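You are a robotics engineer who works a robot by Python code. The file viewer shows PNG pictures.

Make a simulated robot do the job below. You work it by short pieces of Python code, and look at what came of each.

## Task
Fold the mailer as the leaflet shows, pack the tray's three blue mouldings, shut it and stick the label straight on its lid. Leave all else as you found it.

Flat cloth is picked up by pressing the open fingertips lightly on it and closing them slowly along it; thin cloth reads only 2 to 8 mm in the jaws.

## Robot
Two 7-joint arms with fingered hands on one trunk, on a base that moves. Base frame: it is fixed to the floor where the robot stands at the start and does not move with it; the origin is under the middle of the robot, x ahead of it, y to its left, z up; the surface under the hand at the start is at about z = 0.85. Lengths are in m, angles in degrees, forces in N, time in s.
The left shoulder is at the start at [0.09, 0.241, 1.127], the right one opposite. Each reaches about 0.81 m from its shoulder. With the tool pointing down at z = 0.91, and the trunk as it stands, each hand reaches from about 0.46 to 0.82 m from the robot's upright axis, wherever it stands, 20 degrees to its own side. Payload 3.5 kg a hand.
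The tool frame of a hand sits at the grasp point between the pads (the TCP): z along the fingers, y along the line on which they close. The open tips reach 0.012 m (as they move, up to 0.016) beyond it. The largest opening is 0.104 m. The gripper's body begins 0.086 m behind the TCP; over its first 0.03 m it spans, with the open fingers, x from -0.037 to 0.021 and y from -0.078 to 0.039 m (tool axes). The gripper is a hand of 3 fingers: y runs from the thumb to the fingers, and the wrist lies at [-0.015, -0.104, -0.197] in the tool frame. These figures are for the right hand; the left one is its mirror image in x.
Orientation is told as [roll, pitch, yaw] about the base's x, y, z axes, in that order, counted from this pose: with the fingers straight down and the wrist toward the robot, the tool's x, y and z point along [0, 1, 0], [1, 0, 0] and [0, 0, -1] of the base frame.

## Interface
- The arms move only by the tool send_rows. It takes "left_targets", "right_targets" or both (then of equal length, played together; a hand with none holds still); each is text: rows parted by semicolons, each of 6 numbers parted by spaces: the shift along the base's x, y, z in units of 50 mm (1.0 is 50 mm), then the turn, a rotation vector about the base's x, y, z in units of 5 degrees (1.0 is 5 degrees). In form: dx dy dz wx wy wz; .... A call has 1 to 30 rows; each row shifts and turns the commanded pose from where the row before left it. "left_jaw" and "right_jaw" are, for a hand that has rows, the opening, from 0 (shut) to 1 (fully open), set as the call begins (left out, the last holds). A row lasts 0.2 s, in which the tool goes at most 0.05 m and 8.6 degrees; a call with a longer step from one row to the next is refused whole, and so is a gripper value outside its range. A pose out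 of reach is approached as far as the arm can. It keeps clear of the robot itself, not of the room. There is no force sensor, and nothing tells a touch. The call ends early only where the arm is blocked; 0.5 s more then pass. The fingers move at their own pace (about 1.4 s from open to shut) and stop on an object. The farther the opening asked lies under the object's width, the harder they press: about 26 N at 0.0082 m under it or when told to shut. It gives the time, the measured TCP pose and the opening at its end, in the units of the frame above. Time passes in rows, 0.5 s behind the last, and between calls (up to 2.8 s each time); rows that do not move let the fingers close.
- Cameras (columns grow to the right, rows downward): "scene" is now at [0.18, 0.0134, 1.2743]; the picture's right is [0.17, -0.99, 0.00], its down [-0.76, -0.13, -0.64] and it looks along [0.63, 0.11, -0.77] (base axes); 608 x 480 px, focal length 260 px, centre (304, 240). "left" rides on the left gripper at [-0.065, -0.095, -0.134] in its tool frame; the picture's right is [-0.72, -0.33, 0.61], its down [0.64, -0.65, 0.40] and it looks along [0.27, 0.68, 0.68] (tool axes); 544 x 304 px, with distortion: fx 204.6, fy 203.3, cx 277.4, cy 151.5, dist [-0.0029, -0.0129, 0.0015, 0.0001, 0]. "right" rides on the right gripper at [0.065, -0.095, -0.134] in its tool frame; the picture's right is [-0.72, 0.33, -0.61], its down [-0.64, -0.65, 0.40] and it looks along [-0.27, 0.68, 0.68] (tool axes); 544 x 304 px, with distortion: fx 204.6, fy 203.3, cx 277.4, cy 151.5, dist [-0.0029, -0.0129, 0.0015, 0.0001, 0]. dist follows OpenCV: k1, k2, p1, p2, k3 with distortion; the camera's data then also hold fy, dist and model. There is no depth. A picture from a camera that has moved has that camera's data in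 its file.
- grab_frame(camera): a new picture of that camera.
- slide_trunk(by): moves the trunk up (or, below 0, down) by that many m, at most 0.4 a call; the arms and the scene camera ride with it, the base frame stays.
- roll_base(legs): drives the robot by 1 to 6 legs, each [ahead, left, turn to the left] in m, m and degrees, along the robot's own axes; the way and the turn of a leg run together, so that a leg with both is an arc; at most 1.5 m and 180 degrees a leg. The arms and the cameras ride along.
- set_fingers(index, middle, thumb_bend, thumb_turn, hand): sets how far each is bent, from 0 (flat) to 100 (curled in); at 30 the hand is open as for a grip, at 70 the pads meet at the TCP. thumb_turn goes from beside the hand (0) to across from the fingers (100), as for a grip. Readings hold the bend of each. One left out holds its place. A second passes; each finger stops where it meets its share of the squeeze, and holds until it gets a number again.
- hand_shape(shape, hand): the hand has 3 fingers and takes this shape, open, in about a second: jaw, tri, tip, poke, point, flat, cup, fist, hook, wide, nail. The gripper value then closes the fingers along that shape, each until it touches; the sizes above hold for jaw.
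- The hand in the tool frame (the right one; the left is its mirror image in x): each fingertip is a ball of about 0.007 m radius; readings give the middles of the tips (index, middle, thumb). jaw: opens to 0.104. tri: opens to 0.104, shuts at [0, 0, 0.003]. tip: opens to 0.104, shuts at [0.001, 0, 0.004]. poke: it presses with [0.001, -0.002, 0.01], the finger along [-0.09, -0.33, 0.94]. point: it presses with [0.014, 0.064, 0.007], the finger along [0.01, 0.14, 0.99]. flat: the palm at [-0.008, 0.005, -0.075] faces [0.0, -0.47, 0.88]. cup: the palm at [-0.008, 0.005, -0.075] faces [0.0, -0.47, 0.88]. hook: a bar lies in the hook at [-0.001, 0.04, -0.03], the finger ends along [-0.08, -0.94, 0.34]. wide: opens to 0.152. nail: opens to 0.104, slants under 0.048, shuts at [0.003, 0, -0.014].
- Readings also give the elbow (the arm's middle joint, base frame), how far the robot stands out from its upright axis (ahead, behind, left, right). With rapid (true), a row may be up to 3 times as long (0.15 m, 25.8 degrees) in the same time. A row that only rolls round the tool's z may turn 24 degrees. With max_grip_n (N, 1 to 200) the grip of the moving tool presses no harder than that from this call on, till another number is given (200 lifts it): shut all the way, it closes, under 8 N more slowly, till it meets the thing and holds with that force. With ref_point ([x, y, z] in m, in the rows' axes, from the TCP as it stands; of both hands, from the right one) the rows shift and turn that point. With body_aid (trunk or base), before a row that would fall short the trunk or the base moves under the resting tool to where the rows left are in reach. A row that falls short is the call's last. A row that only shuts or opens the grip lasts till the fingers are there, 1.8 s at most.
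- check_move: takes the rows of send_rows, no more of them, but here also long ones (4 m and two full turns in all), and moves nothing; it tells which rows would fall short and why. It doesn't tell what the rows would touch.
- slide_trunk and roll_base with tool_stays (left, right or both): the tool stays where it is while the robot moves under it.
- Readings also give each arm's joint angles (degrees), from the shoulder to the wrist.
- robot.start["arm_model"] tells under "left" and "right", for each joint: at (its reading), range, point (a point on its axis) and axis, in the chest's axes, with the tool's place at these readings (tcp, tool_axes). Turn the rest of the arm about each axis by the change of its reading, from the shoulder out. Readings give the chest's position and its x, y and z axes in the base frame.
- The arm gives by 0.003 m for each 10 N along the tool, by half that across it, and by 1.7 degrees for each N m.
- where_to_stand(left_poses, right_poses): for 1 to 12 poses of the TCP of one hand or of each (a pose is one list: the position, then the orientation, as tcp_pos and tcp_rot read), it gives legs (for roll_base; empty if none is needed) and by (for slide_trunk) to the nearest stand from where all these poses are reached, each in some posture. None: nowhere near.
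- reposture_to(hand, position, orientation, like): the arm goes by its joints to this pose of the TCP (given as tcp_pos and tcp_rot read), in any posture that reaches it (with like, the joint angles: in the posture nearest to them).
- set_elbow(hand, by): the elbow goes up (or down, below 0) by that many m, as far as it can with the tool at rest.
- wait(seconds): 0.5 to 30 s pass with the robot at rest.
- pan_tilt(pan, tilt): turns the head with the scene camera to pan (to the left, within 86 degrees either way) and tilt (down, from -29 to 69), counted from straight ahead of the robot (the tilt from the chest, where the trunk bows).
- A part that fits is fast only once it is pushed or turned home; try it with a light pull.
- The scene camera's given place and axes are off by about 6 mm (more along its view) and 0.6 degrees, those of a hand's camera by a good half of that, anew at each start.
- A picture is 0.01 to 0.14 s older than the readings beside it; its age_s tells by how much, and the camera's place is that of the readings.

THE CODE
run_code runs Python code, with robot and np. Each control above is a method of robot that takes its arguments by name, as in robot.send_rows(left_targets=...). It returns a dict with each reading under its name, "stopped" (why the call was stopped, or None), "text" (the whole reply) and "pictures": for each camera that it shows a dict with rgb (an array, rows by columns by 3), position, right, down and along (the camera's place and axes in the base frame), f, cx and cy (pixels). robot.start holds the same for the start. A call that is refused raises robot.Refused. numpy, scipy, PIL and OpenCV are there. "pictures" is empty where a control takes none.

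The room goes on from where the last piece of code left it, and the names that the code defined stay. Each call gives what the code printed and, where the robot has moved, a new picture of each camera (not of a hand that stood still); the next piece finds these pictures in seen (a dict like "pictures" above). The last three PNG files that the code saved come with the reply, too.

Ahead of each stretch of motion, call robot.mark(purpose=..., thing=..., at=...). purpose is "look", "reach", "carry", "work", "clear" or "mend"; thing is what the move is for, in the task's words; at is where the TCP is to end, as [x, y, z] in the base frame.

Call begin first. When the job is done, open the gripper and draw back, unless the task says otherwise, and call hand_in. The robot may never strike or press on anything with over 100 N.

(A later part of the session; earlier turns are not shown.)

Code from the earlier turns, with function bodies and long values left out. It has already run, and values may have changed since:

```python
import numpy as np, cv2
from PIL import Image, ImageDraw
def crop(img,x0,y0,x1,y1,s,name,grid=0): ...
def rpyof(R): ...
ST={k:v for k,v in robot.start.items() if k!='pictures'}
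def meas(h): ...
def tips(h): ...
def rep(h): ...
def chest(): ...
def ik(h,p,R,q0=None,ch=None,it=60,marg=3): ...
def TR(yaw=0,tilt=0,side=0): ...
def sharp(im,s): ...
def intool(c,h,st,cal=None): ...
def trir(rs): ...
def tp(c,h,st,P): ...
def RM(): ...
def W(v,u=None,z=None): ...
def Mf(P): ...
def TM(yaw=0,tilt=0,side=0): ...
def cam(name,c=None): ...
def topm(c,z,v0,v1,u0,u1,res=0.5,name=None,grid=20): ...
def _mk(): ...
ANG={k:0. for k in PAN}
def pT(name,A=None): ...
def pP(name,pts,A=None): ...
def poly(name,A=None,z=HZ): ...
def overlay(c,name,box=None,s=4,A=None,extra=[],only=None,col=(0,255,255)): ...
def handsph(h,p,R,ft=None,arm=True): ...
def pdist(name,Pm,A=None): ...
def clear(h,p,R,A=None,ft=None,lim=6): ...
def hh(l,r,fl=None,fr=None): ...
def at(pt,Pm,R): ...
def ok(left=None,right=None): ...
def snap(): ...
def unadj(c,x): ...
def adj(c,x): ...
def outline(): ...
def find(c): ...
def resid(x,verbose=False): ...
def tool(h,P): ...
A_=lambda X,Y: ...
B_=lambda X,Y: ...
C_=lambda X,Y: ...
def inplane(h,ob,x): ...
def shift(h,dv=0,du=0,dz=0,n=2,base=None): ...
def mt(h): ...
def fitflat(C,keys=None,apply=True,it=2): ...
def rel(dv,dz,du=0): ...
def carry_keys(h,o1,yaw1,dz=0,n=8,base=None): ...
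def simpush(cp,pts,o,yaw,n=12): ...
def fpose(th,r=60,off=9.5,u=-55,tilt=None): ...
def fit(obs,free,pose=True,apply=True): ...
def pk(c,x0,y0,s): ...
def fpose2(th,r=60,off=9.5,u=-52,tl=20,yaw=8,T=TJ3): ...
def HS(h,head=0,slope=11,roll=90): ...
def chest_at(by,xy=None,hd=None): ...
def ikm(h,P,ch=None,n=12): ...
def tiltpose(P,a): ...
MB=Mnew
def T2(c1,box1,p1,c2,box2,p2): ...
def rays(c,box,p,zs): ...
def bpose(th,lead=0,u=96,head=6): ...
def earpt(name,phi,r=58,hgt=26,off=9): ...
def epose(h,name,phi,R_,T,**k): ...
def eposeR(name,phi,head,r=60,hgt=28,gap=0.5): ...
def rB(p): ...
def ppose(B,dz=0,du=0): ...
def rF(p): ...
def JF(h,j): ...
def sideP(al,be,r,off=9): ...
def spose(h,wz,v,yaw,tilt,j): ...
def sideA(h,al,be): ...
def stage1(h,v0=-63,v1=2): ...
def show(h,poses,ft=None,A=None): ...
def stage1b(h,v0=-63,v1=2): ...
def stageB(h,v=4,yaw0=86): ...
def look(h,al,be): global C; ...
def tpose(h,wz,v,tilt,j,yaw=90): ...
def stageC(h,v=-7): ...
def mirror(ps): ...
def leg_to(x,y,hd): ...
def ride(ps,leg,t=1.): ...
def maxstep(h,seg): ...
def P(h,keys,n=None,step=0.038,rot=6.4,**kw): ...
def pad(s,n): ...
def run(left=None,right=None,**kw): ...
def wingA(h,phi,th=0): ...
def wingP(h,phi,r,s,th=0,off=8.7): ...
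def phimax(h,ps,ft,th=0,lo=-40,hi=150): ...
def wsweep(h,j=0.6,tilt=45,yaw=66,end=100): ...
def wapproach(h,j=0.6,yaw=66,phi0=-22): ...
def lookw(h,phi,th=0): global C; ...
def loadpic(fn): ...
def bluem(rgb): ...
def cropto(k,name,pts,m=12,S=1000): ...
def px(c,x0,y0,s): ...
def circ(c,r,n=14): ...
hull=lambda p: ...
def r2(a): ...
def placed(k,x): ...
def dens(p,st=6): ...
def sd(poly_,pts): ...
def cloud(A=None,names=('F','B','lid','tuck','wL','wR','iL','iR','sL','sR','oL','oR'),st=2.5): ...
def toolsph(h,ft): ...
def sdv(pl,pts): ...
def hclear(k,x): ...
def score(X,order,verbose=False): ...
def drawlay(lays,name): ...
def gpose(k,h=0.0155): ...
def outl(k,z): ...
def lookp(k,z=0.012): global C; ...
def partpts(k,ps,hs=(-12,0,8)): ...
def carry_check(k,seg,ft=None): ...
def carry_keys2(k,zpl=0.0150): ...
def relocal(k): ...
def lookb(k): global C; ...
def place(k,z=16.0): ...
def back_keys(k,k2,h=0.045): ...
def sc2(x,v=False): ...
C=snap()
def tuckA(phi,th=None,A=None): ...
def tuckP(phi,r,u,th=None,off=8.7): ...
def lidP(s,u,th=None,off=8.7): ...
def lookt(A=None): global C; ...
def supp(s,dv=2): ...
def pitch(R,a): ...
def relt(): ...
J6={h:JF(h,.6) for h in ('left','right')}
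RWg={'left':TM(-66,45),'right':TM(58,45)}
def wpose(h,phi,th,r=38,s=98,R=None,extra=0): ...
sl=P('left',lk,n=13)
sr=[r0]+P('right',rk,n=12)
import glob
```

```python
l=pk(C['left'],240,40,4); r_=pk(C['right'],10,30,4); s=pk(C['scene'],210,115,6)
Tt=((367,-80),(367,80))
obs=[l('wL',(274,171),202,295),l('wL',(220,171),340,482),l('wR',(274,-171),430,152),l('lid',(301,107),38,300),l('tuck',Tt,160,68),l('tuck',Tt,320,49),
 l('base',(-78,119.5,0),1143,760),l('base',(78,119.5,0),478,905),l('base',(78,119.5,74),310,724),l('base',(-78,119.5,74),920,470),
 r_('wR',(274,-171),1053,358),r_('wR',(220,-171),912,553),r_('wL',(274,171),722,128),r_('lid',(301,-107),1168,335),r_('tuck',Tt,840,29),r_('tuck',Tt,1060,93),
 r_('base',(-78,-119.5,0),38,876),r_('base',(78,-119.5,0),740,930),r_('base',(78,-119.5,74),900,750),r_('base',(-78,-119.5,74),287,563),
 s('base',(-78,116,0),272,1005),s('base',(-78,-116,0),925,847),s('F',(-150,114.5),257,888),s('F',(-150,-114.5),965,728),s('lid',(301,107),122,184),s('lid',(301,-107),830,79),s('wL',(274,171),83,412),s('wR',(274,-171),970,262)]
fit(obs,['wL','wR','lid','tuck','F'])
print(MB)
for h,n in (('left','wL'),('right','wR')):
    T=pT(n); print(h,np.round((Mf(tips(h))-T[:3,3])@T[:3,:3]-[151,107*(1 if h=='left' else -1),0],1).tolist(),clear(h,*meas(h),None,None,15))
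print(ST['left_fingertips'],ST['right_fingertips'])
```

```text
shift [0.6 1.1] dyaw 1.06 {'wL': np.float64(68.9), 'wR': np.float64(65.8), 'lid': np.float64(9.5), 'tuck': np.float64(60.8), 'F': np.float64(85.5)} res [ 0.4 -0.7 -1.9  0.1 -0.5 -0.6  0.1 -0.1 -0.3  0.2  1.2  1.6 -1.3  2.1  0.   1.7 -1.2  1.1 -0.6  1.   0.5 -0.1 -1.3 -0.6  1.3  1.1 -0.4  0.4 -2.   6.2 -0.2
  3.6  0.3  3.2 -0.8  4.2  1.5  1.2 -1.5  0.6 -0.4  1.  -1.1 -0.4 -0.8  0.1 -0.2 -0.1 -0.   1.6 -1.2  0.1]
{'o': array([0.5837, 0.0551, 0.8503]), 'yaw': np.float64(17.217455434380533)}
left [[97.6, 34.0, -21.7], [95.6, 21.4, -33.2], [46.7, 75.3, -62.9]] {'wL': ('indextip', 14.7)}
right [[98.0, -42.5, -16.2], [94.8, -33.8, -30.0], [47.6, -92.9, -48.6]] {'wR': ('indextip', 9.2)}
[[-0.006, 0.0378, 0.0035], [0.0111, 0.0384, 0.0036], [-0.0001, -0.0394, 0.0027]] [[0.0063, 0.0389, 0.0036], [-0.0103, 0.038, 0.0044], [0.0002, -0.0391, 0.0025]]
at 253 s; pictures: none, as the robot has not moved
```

```python
RWg={'left':TM(-66,45),'right':TM(58,45)}
OFF={'left':np.zeros(3),'right':np.array([0.002,-0.001,0.001])}
def wp(h,phi,th,**k):
    p,R=wpose(h,phi,th,**k); return (p+OFF[h],R)
seq={}
for h in ('left','right'):
    p0=ANG['wL' if h=='left' else 'wR']
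    keys=[wp(h,p0,9.5,extra=1)]+[wp(h,a,9.5) for a in np.linspace(p0,99,8)[1:]]
    seq[h]=keys
    print(h,maxstep(h,keys))
    for (p,R),a in zip(keys,np.linspace(p0,99,8)):
        show(h,[(p,R)],J6[h],wingA(h,a))
print(ok(seq['left'],seq['right']))
# the following lid arc, check only
arc={h:[wp(h,99,t) for t in np.linspace(9.5,54,10)[1:]] for h in seq}
for h in seq:
    for (p,R),t in zip(arc[h],np.linspace(9.5,54,10)[1:]):
        A=dict(ANG); A.update(lid=t,wL=99,wR=99); show(h,[(p,R)],J6[h],A)
print(ok(seq['left']+arc['left'],seq['right']+arc['right']))
```

```text
left (np.float64(0.0143), np.float64(1.1))
[0.561 0.215 0.994] [  0. -45. -49.] tips [[32, 130, 168], [48, 137, 168], [15, 183, 114]] {'wL': ('indextip', 1.2)}
[0.56  0.211 0.994] [  0. -45. -49.] tips [[30, 126, 167], [46, 133, 167], [13, 179, 113]] {'wL': ('indextip', 0.2)}
[0.56  0.208 0.993] [  0. -45. -49.] tips [[29, 124, 167], [45, 131, 167], [12, 177, 113]] {'wL': ('indextip', 0.2)}
[0.559 0.205 0.993] [  0. -45. -49.] tips [[28, 121, 167], [43, 128, 167], [11, 174, 113]] {'wL': ('indextip', 0.2)}
[0.559 0.202 0.993] [  0. -45. -49.] tips [[27, 118, 167], [42, 125, 167], [10, 171, 113]] {'wL': ('indextip', 0.2)}
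[0.559 0.199 0.993] [  0. -45. -49.] tips [[26, 115, 167], [42, 122, 167], [9, 169, 113]] {'wL': ('indextip', 0.2)}
[0.56  0.197 0.993] [  0. -45. -49.] tips [[26, 113, 167], [41, 119, 167], [9, 166, 113]] {'wL': ('indextip', 0.2)}
[0.56  0.194 0.993] [  0. -45. -49.] tips [[25, 110, 167], [41, 117, 167], [8, 163, 113]] {'wL': ('indextip', 0.2)}
right (np.float64(0.0109), np.float64(1.1))
[ 0.655 -0.092  0.995] [  0. -45.  75.] tips [[35, -133, 169], [49, -142, 169], [11, -183, 115]] {'wR': ('indextip', 3.3)}
[ 0.652 -0.089  0.995] [  0. -45.  75.] tips [[33, -129, 169], [47, -138, 169], [9, -180, 115]] {'wR': ('indextip', 2.2)}
[ 0.649 -0.087  0.994] [  0. -45.  75.] tips [[31, -127, 168], [46, -136, 168], [7, -177, 114]] {'wR': ('indextip', 2.1)}
[ 0.647 -0.085  0.994] [  0. -45.  75.] tips [[30, -124, 168], [44, -133, 168], [6, -174, 114]] {'wR': ('indextip', 2.0)}
[ 0.645 -0.082  0.994] [  0. -45.  75.] tips [[29, -121, 168], [43, -130, 168], [4, -171, 114]] {'wR': ('indextip', 1.9)}
[ 0.643 -0.079  0.994] [  0. -45.  75.] tips [[28, -118, 168], [42, -127, 168], [4, -168, 114]] {'wR': ('indextip', 1.8)}
[ 0.642 -0.077  0.994] [  0. -45.  75.] tips [[27, -114, 168], [42, -123, 168], [3, -165, 114]] {'wR': ('indextip', 1.6)}
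[ 0.641 -0.074  0.994] [  0. -45.  75.] tips [[27, -111, 168], [41, -120, 168], [3, -161, 114]] {'wR': ('indextip', 1.5)}
True
[0.553 0.191 0.988] [  0. -45. -49.] tips [[18, 110, 162], [33, 117, 162], [1, 163, 108]] {'wL': ('indextip', 0.2)}
[0.546 0.189 0.982] [  0. -45. -49.] tips [[10, 110, 156], [26, 117, 156], [-7, 163, 102]] {'wL': ('indextip', 0.2)}
[0.54  0.187 0.976] [  0. -45. -49.] tips [[4, 110, 150], [19, 117, 150], [-13, 163, 96]] {'wL': ('indextip', 0.2)}
[0.534 0.185 0.969] [  0. -45. -49.] tips [[-2, 110, 143], [13, 117, 143], [-19, 163, 89]] {'wL': ('indextip', 0.2)}
[0.528 0.184 0.962] [  0. -45. -49.] tips [[-8, 110, 136], [8, 117, 136], [-25, 163, 82]] {'wL': ('indextip', 0.2)}
[0.524 0.182 0.955] [  0. -45. -49.] tips [[-13, 110, 129], [3, 117, 129], [-30, 163, 74]] {'wL': ('indextip', 0.2)}
[0.52  0.181 0.947] [  0. -45. -49.] tips [[-17, 110, 120], [-2, 117, 120], [-34, 163, 66]] {'wL': ('indextip', 0.2)}
[0.516 0.18  0.938] [  0. -45. -49.] tips [[-21, 110, 112], [-5, 117, 112], [-38, 163, 58]] {'wL': ('indextip', 0.2)}
[0.514 0.179 0.93 ] [  0. -45. -49.] tips [[-23, 110, 103], [-8, 117, 103], [-40, 163, 49]] {'wL': ('indextip', 0.2)}
[ 0.633 -0.076  0.989] [  0. -45.  75.] tips [[19, -111, 163], [34, -120, 163], [-5, -161, 109]] {'wR': ('indextip', 1.4)}
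[ 0.626 -0.078  0.983] [  0. -45.  75.] tips [[12, -111, 157], [26, -120, 157], [-12, -161, 103]] {'wR': ('indextip', 1.4)}
[ 0.62  -0.08   0.977] [  0. -45.  75.] tips [[5, -111, 151], [20, -120, 151], [-19, -161, 97]] {'wR': ('indextip', 1.4)}
[ 0.614 -0.082  0.97 ] [  0. -45.  75.] tips [[-1, -111, 144], [14, -120, 144], [-25, -161, 90]] {'wR': ('indextip', 1.4)}
[ 0.609 -0.083  0.963] [  0. -45.  75.] tips [[-6, -111, 137], [8, -120, 137], [-31, -161, 83]] {'wR': ('indextip', 1.4)}
[ 0.604 -0.085  0.956] [  0. -45.  75.] tips [[-11, -111, 130], [3, -120, 130], [-36, -161, 75]] {'wR': ('indextip', 1.4)}
[ 0.6   -0.086  0.948] [  0. -45.  75.] tips [[-15, -111, 121], [-1, -120, 121], [-40, -161, 67]] {'wR': ('indextip', 1.4)}
[ 0.597 -0.087  0.939] [  0. -45.  75.] tips [[-19, -111, 113], [-5, -120, 113], [-43, -161, 59]] {'wR': ('indextip', 1.4)}
[ 0.594 -0.088  0.931] [  0. -45.  75.] tips [[-22, -111, 104], [-7, -120, 104], [-46, -161, 50]] {'wR': ('indextip', 1.5)}
True
at 253 s; pictures: scene
```

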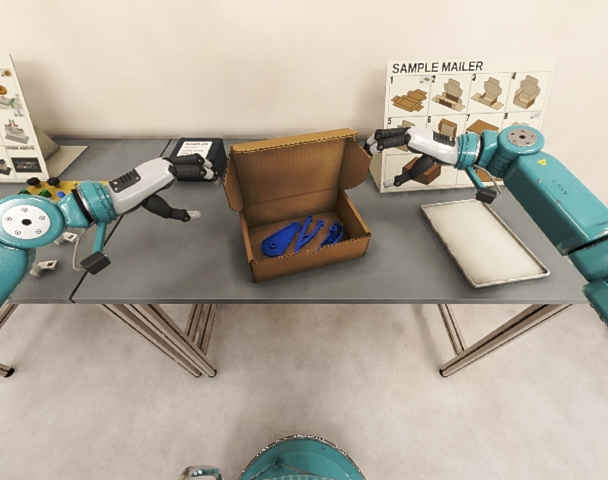

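```python
robot.mark(purpose='work',thing='wings of the mailer lid (fold in)',at=[float(x) for x in seq['right'][-1][0]])
r=run(seq['left'],seq['right'])
ANG.update(wL=95,wR=95)
lookt(ANG)
```

```text
left t 254.8 pos [0.5608 0.1939 0.9926] rpy [-0.3, -45.3, -48.5] err mm [ 0.5  0.2 -0.2] deg [-0.4 -0.   0.1] gap 0.0612 bend [46.0, 46.0, 47.0, 100.0] q [27.2, 44.3, -16.6, 119.6, 77.1, -35.4, -21.5]
right t 254.8 pos [ 0.6384 -0.0743  0.9928] rpy [0.0, -45.2, 75.2] err mm [-2.1 -0.8 -1. ] deg [ 0.2 -0.1 -0. ] gap 0.0622 bend [46.0, 46.0, 46.0, 99.0] q [61.5, 35.7, -39.6, 72.1, -53.9, 59.3, 108.7]
L [[26.0, 110.0, 166.0], [42.0, 117.0, 167.0], [9.0, 163.0, 112.0]] R [[24.0, -112.0, 167.0], [39.0, -120.0, 166.0], [0.0, -162.0, 113.0]]
at 255 s; pictures: scene, right, left, a.png, b.png, c.png
```

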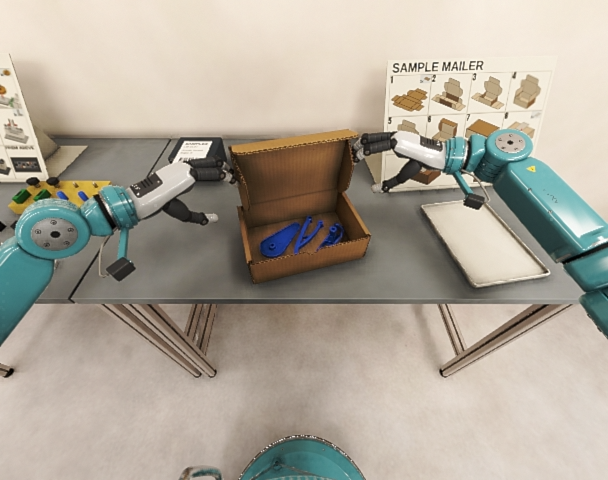

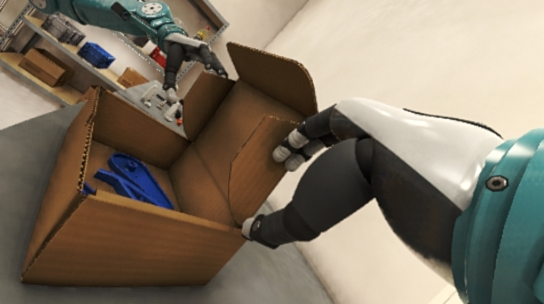

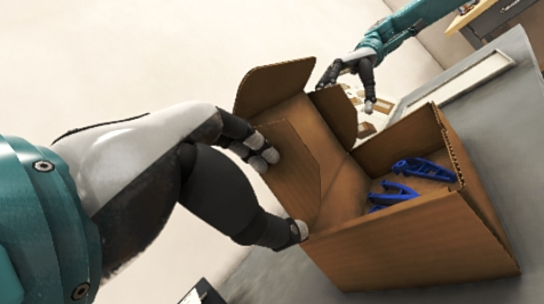

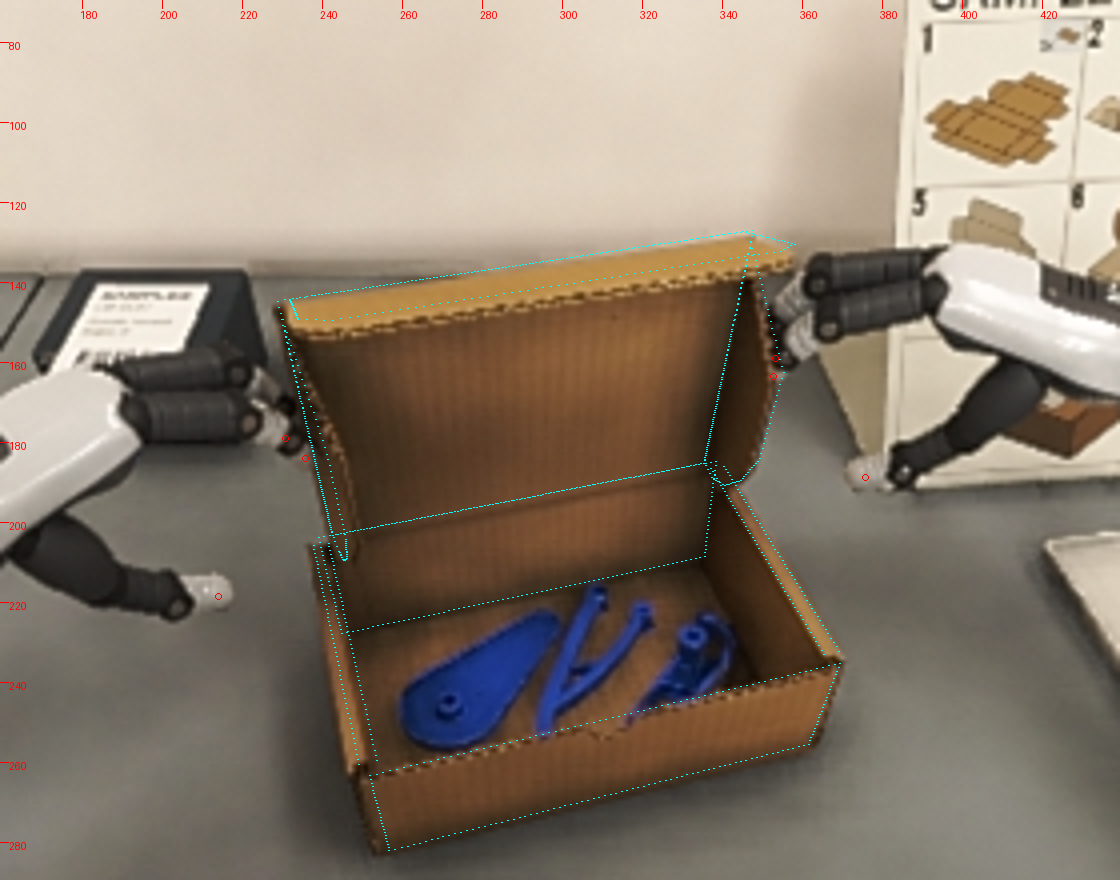

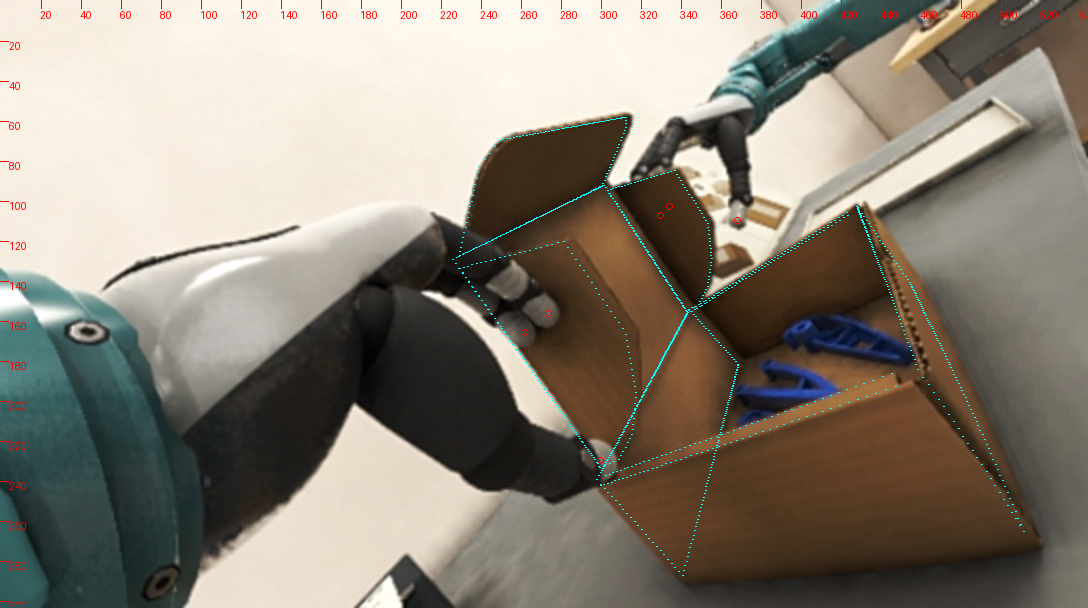

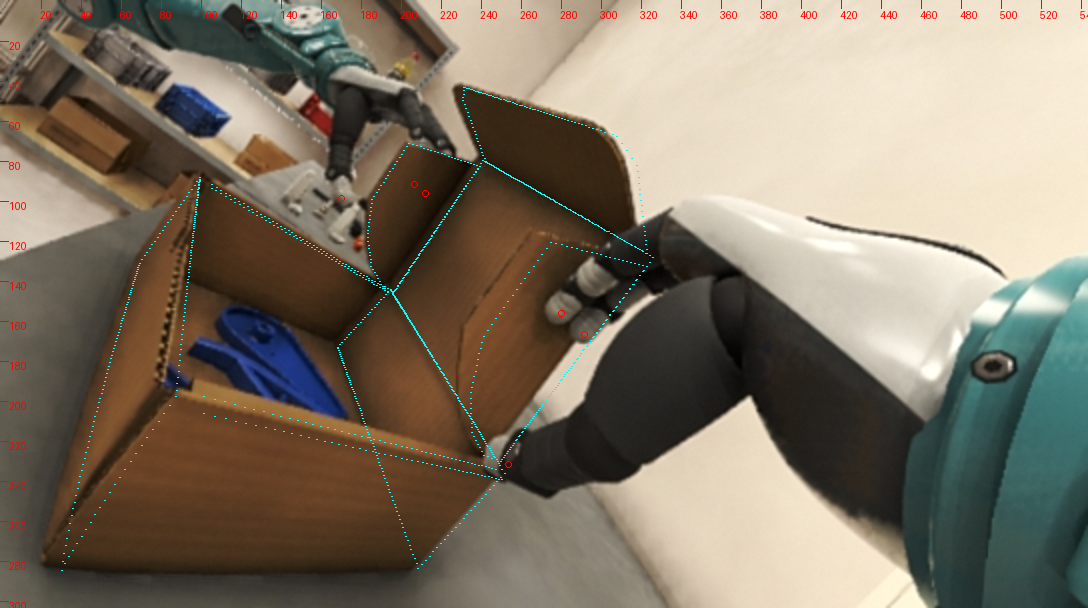

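```python
l=pk(C['left'],0,0,2); r_=pk(C['right'],0,0,2); s=pk(C['scene'],160,70,4)
obs=[l('wL',(274,171),574,237),l('wL',(220,171),640,330),l('wR',(274,-171),678,168),l('tuck',Tt,520,133),l('tuck',Tt,620,115),
 l('base',(-78,118,0),1043,546),l('base',(78,118,0),686,584),l('base',(-78,118,74),917,381),
 r_('wR',(274,-171),531,231),r_('wR',(220,-171),463,331),r_('wL',(274,171),408,142),r_('tuck',Tt,465,86),r_('tuck',Tt,590,121),
 r_('base',(-78,-118,0),41,567),r_('base',(78,-118,0),415,572),r_('base',(-78,-118,74),175,390),
 s('base',(-78,116,0),373,856),s('base',(-78,-116,0),815,748),s('lid',(301,107),276,302),s('lid',(301,-107),752,235)]
fit(obs,['wL','wR','lid','tuck'])
print(MB)
for h,n in (('left','wL'),('right','wR')):
    T=pT(n); print(h,np.round((Mf(tips(h))-T[:3,3])@T[:3,:3]-[151,107*(1 if h=='left' else -1),0],1).tolist(),clear(h,*meas(h),None,None,15))
lookt(ANG)
```

```text
shift [-3.6  2.6] dyaw -0.47 {'wL': np.float64(101.3), 'wR': np.float64(99.7), 'lid': np.float64(10.7), 'tuck': np.float64(61.8)} res [ 0.5 -0.5 -2.4 -0.4  0.3  0.3 -0.4 -0.2  0.6  1.4 -1.   1.1 -1.   1.7  0.5 -0.1  2.1 -2.7 -1.4  0.1 -0.2  0.6 -1.1  2.4 -1.4  0.5  0.4  4.1  2.   1.2 -1.4
  1.6 -0.6  2.   0.7  1.2]
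{'o': array([0.5794, 0.0565, 0.8503]), 'yaw': np.float64(16.743376959162894)}
left [[97.9, 32.9, -6.2], [96.0, 16.4, -9.6], [47.7, 48.6, -62.7]] {'lid': ('middletip', 11.4), 'wL': ('indextip', -0.8)}
right [[98.5, -32.3, -11.5], [95.5, -16.5, -16.7], [49.3, -55.3, -65.8]] {'wR': ('indextip', 4.5)}
L [[29.0, 108.0, 166.0], [44.0, 115.0, 167.0], [11.0, 160.0, 112.0]] R [[28.0, -114.0, 167.0], [43.0, -122.0, 166.0], [5.0, -164.0, 113.0]]
at 255 s; pictures: a.png, b.png, c.png
```

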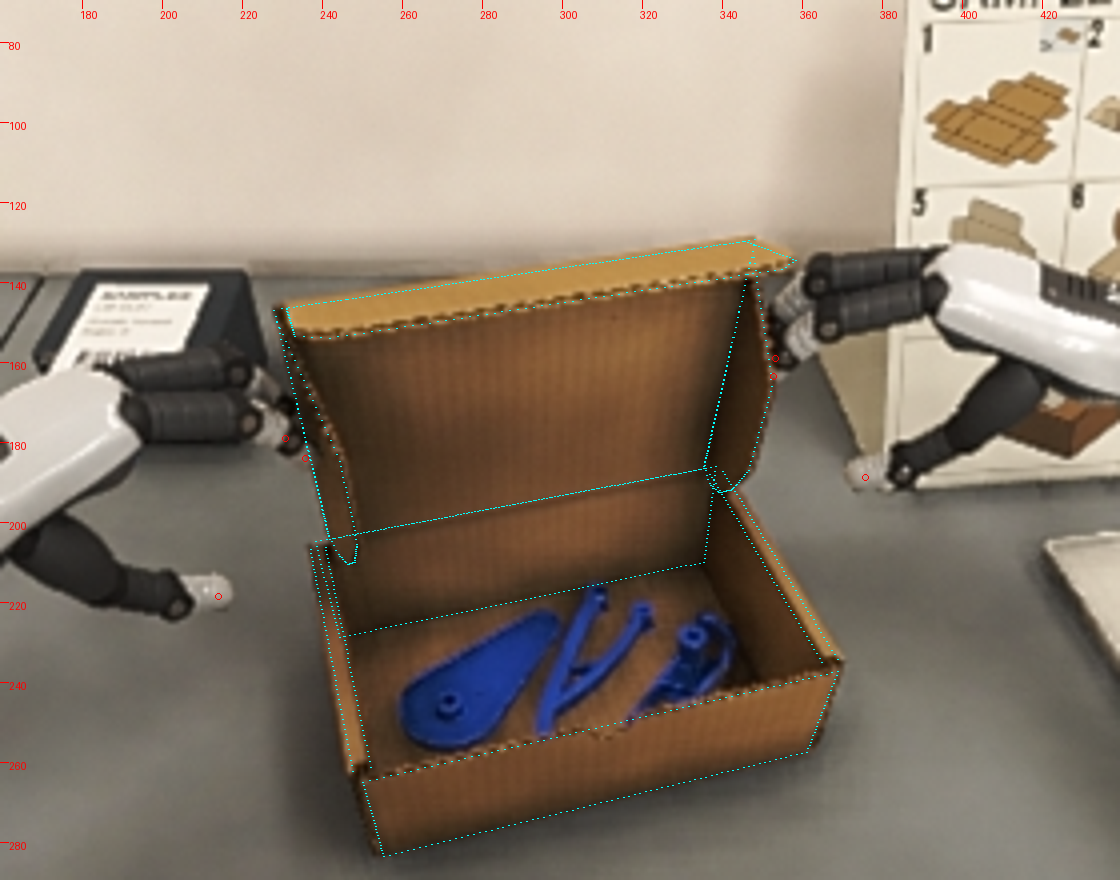

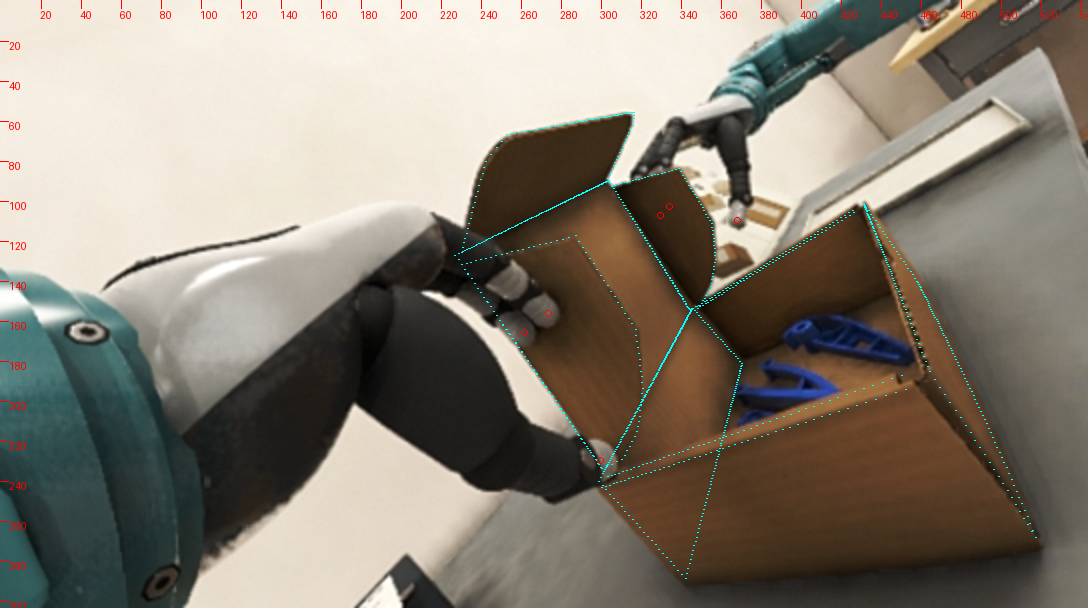

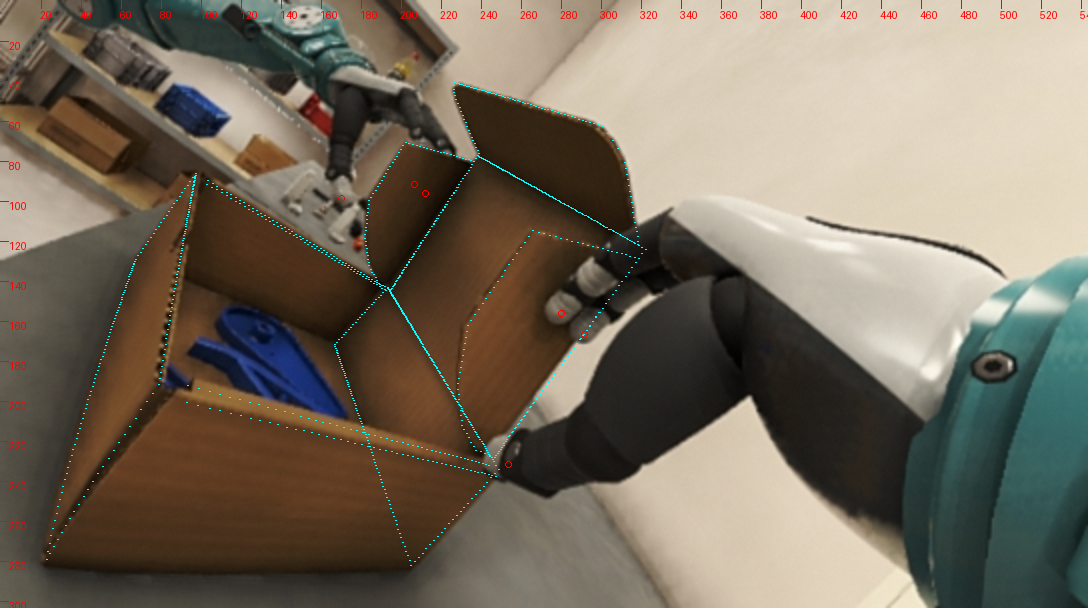

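```python
ims=[]
for k in ('scene','left','right'):
    topm(C[k],9,-90,90,-125,125,res=0.5,name='t.png'); ims.append(np.array(Image.open('t.png')))
Image.fromarray(np.vstack([np.hstack(ims[:2]),np.hstack([ims[2],ims[2]*0])])).save('a.png')
fs=sorted(glob.glob('pics/*_*.png')); print(fs[-60:])
```

```text
['pics/500_scene.png', 'pics/501_left.png', 'pics/502_right.png', 'pics/505_scene.png', 'pics/506_left.png', 'pics/507_right.png', 'pics/508_left.png', 'pics/508_right.png', 'pics/508_scene.png', 'pics/509_scene.png', 'pics/510_left.png', 'pics/511_right.png', 'pics/513_left.png', 'pics/513_right.png', 'pics/513_scene.png', 'pics/517_scene.png', 'pics/518_left.png', 'pics/519_right.png', 'pics/520_left.png', 'pics/520_right.png', 'pics/520_scene.png', 'pics/521_scene.png', 'pics/522_left.png', 'pics/523_right.png', 'pics/527_scene.png', 'pics/528_left.png', 'pics/529_right.png', 'pics/530_left.png', 'pics/530_right.png', 'pics/530_scene.png', 'pics/533_scene.png', 'pics/534_left.png', 'pics/535_right.png', 'pics/536_left.png', 'pics/536_right.png', 'pics/536_scene.png', 'pics/538_left.png', 'pics/538_right.png', 'pics/538_scene.png', 'pics/539_scene.png', 'pics/540_left.png', 'pics/541_right.png', 'pics/544_scene.png', 'pics/545_left.png', 'pics/546_right.png', 'pics/547_left.png', 'pics/547_right.png', 'pics/547_scene.png', 'pics/550_left.png', 'pics/550_right.png', 'pics/550_scene.png', 'pics/553_scene.png', 'pics/554_left.png', 'pics/555_right.png', 'pics/556_left.png', 'pics/556_right.png', 'pics/556_scene.png', 'pics/557_scene.png', 'pics/558_left.png', 'pics/559_right.png']
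at 255 s; pictures: t.png, a.png
```

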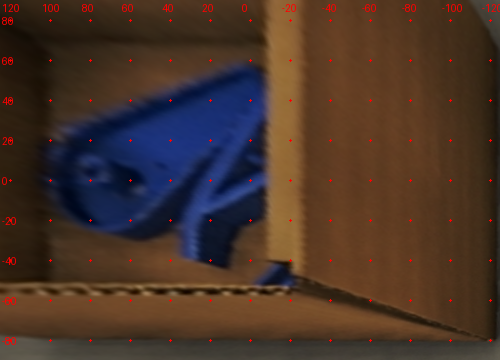

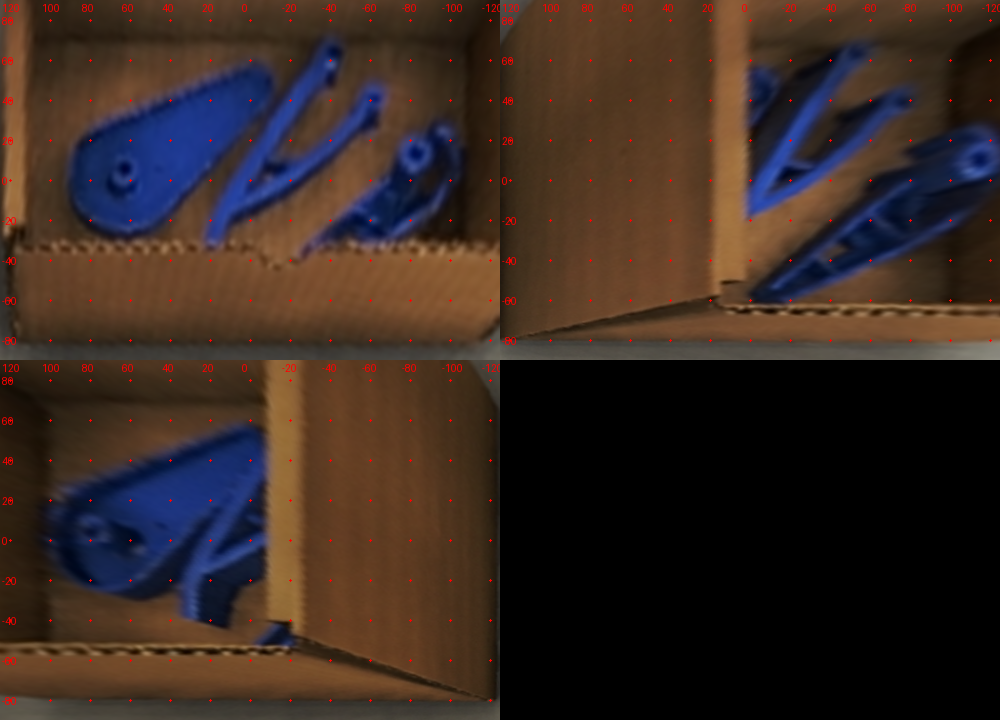

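```python
fr=[f for f in fs if 430<=int(f[5:8])<=550 and ('right' in f or 'left' in f)]
print(len(fr))
def sheet(fl,name,w=272,cols=5):
    h=int(w*304/544); rows=(len(fl)+cols-1)//cols
    S=Image.new('RGB',(w*cols,h*rows)); d=ImageDraw.Draw(S)
    for i,f in enumerate(fl):
        S.paste(Image.open(f).convert('RGB').resize((w,h)),((i%cols)*w,(i//cols)*h)); d.text(((i%cols)*w+2,(i//cols)*h+2),f[5:-4],fill=(255,0,0))
    S.save(name)
sheet(fr[:35],'a.png'); sheet(fr[35:70],'b.png')
```

```text
78
at 255 s; pictures: a.png, b.png
```

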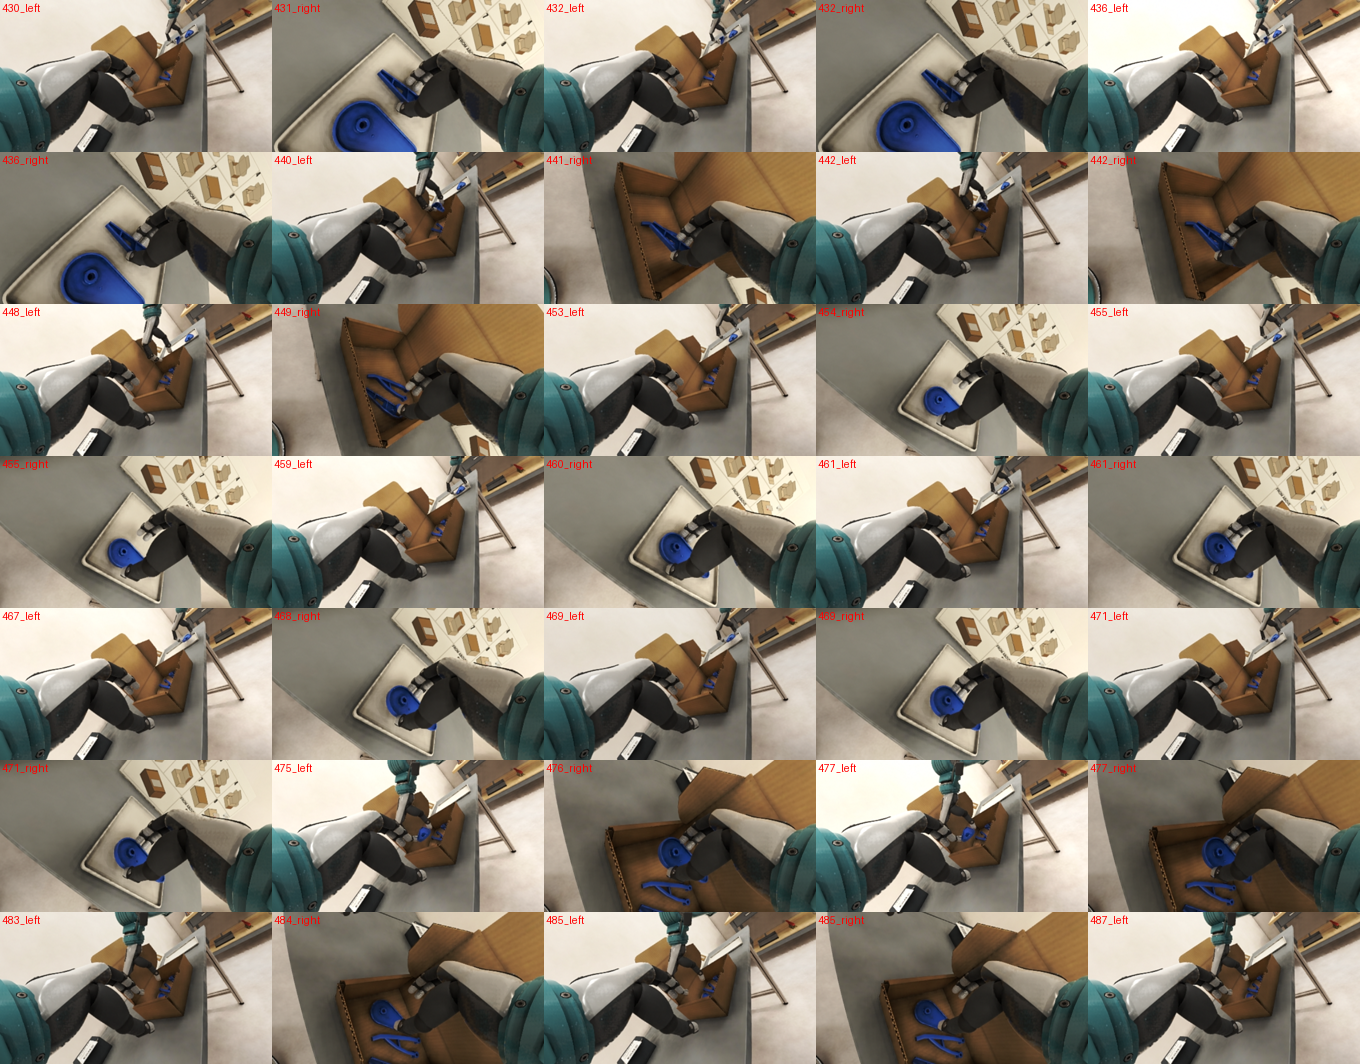

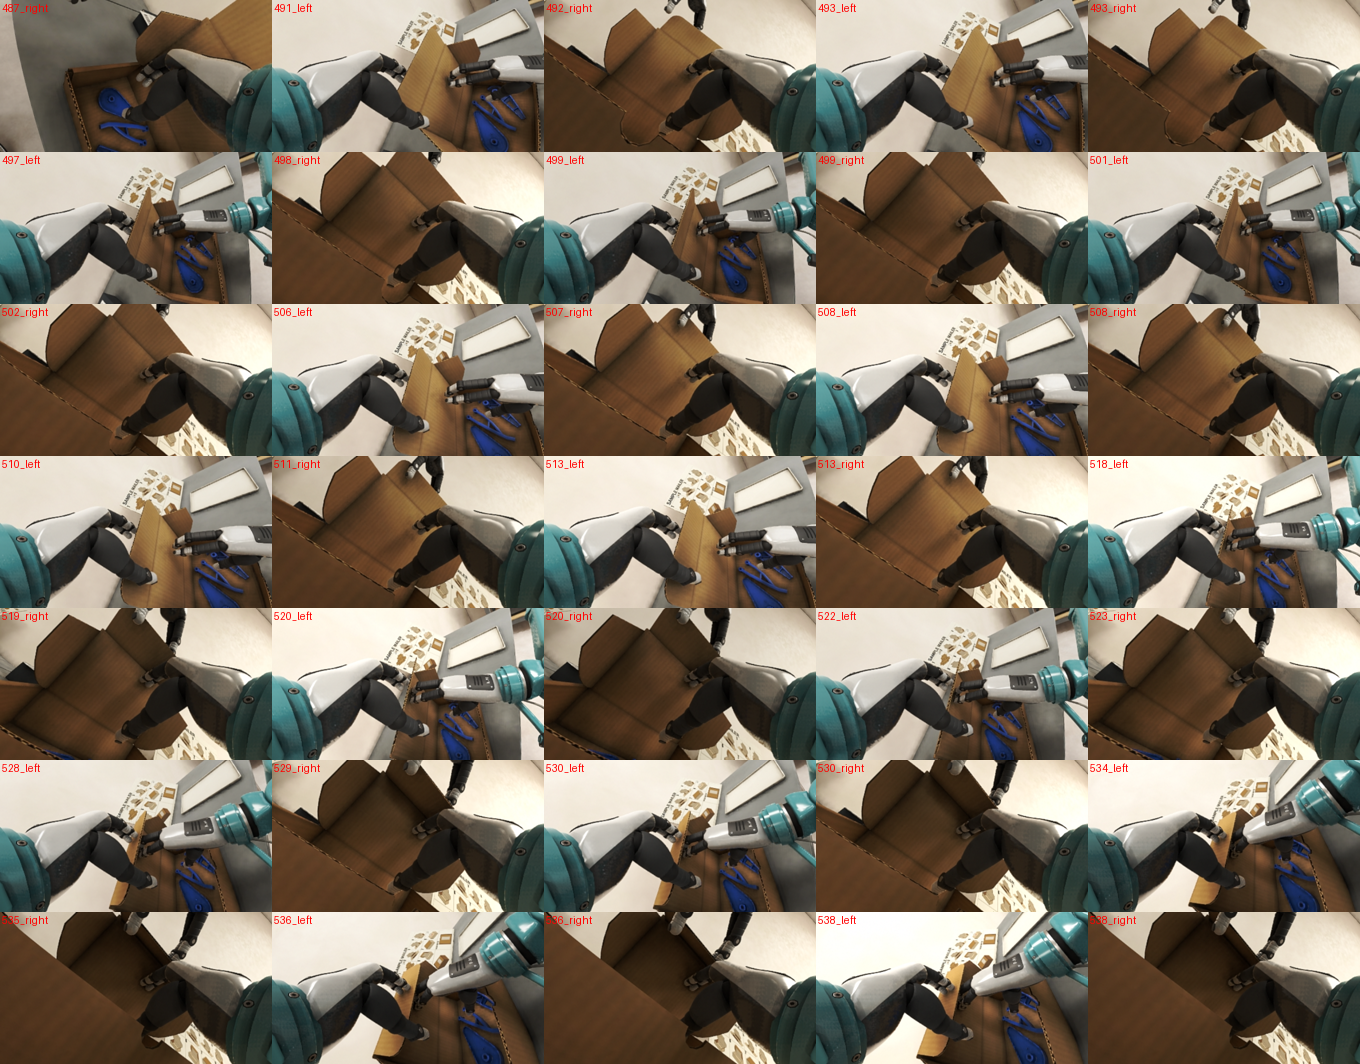

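```python
a=np.array(Image.open('pics/508_left.png').convert('RGB')); b=np.array(Image.open('pics/501_left.png').convert('RGB'))
g=lambda x:(255*(x/255.)**0.7).astype(np.uint8)
crop(g(a),350,150,544,304,5,'a.png',20); crop(g(b),320,130,514,304,5,'b.png',20)
```

```text
at 255 s; pictures: a.png, b.png
```

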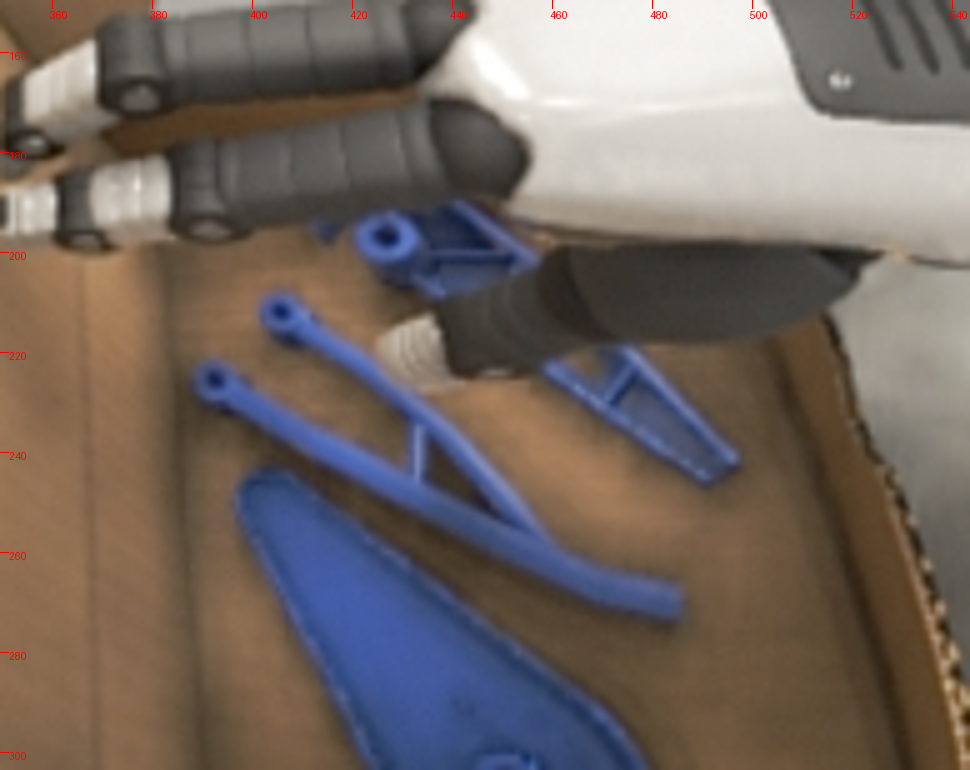

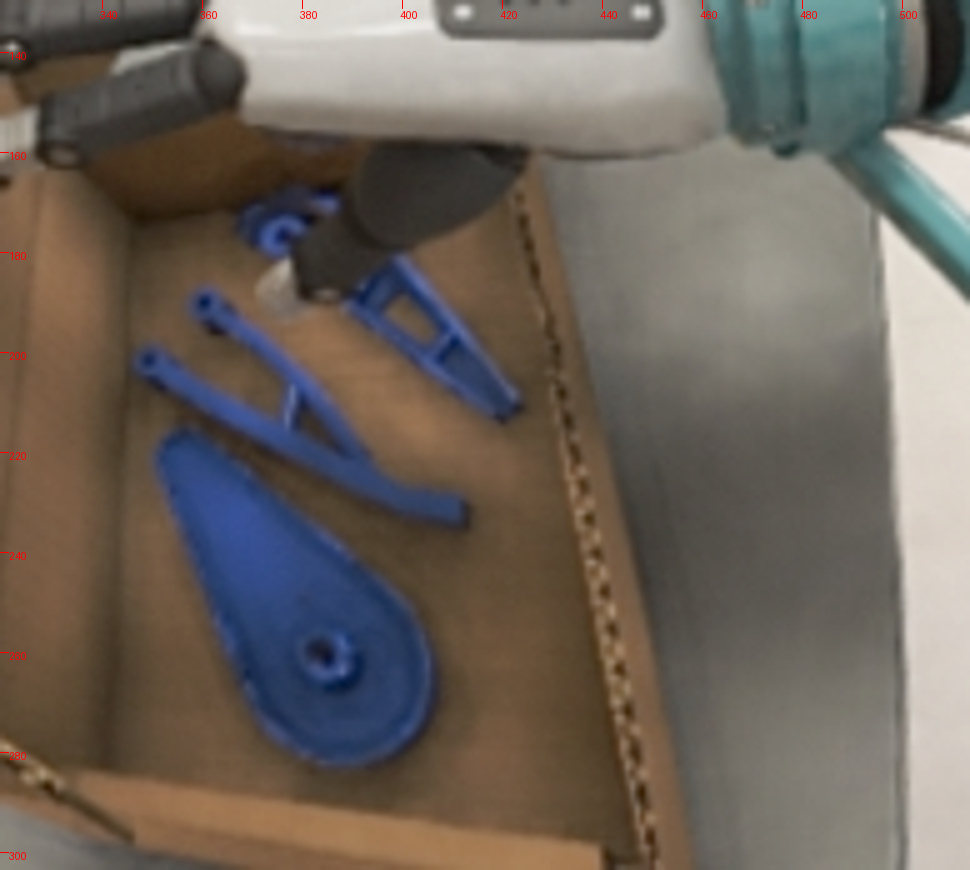

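```python
crop(g(C['scene']['rgb']),305,205,365,260,16,'a.png',10); crop(g(C['left']['rgb']),380,140,470,200,12,'b.png',10)
c=np.array(Image.open('pics/432_right.png').convert('RGB')); 
c2=np.array(Image.open('pics/493_left.png').convert('RGB')); crop(g(c2),390,150,510,260,8,'c.png',10)
print(Mf(C['scene']['position']),Mf(C['left']['position']))
```

```text
[-360.1495   99.8846  453.3879] [-107.5949  260.6594  168.0154]
at 255 s; pictures: a.png, b.png, c.png
```

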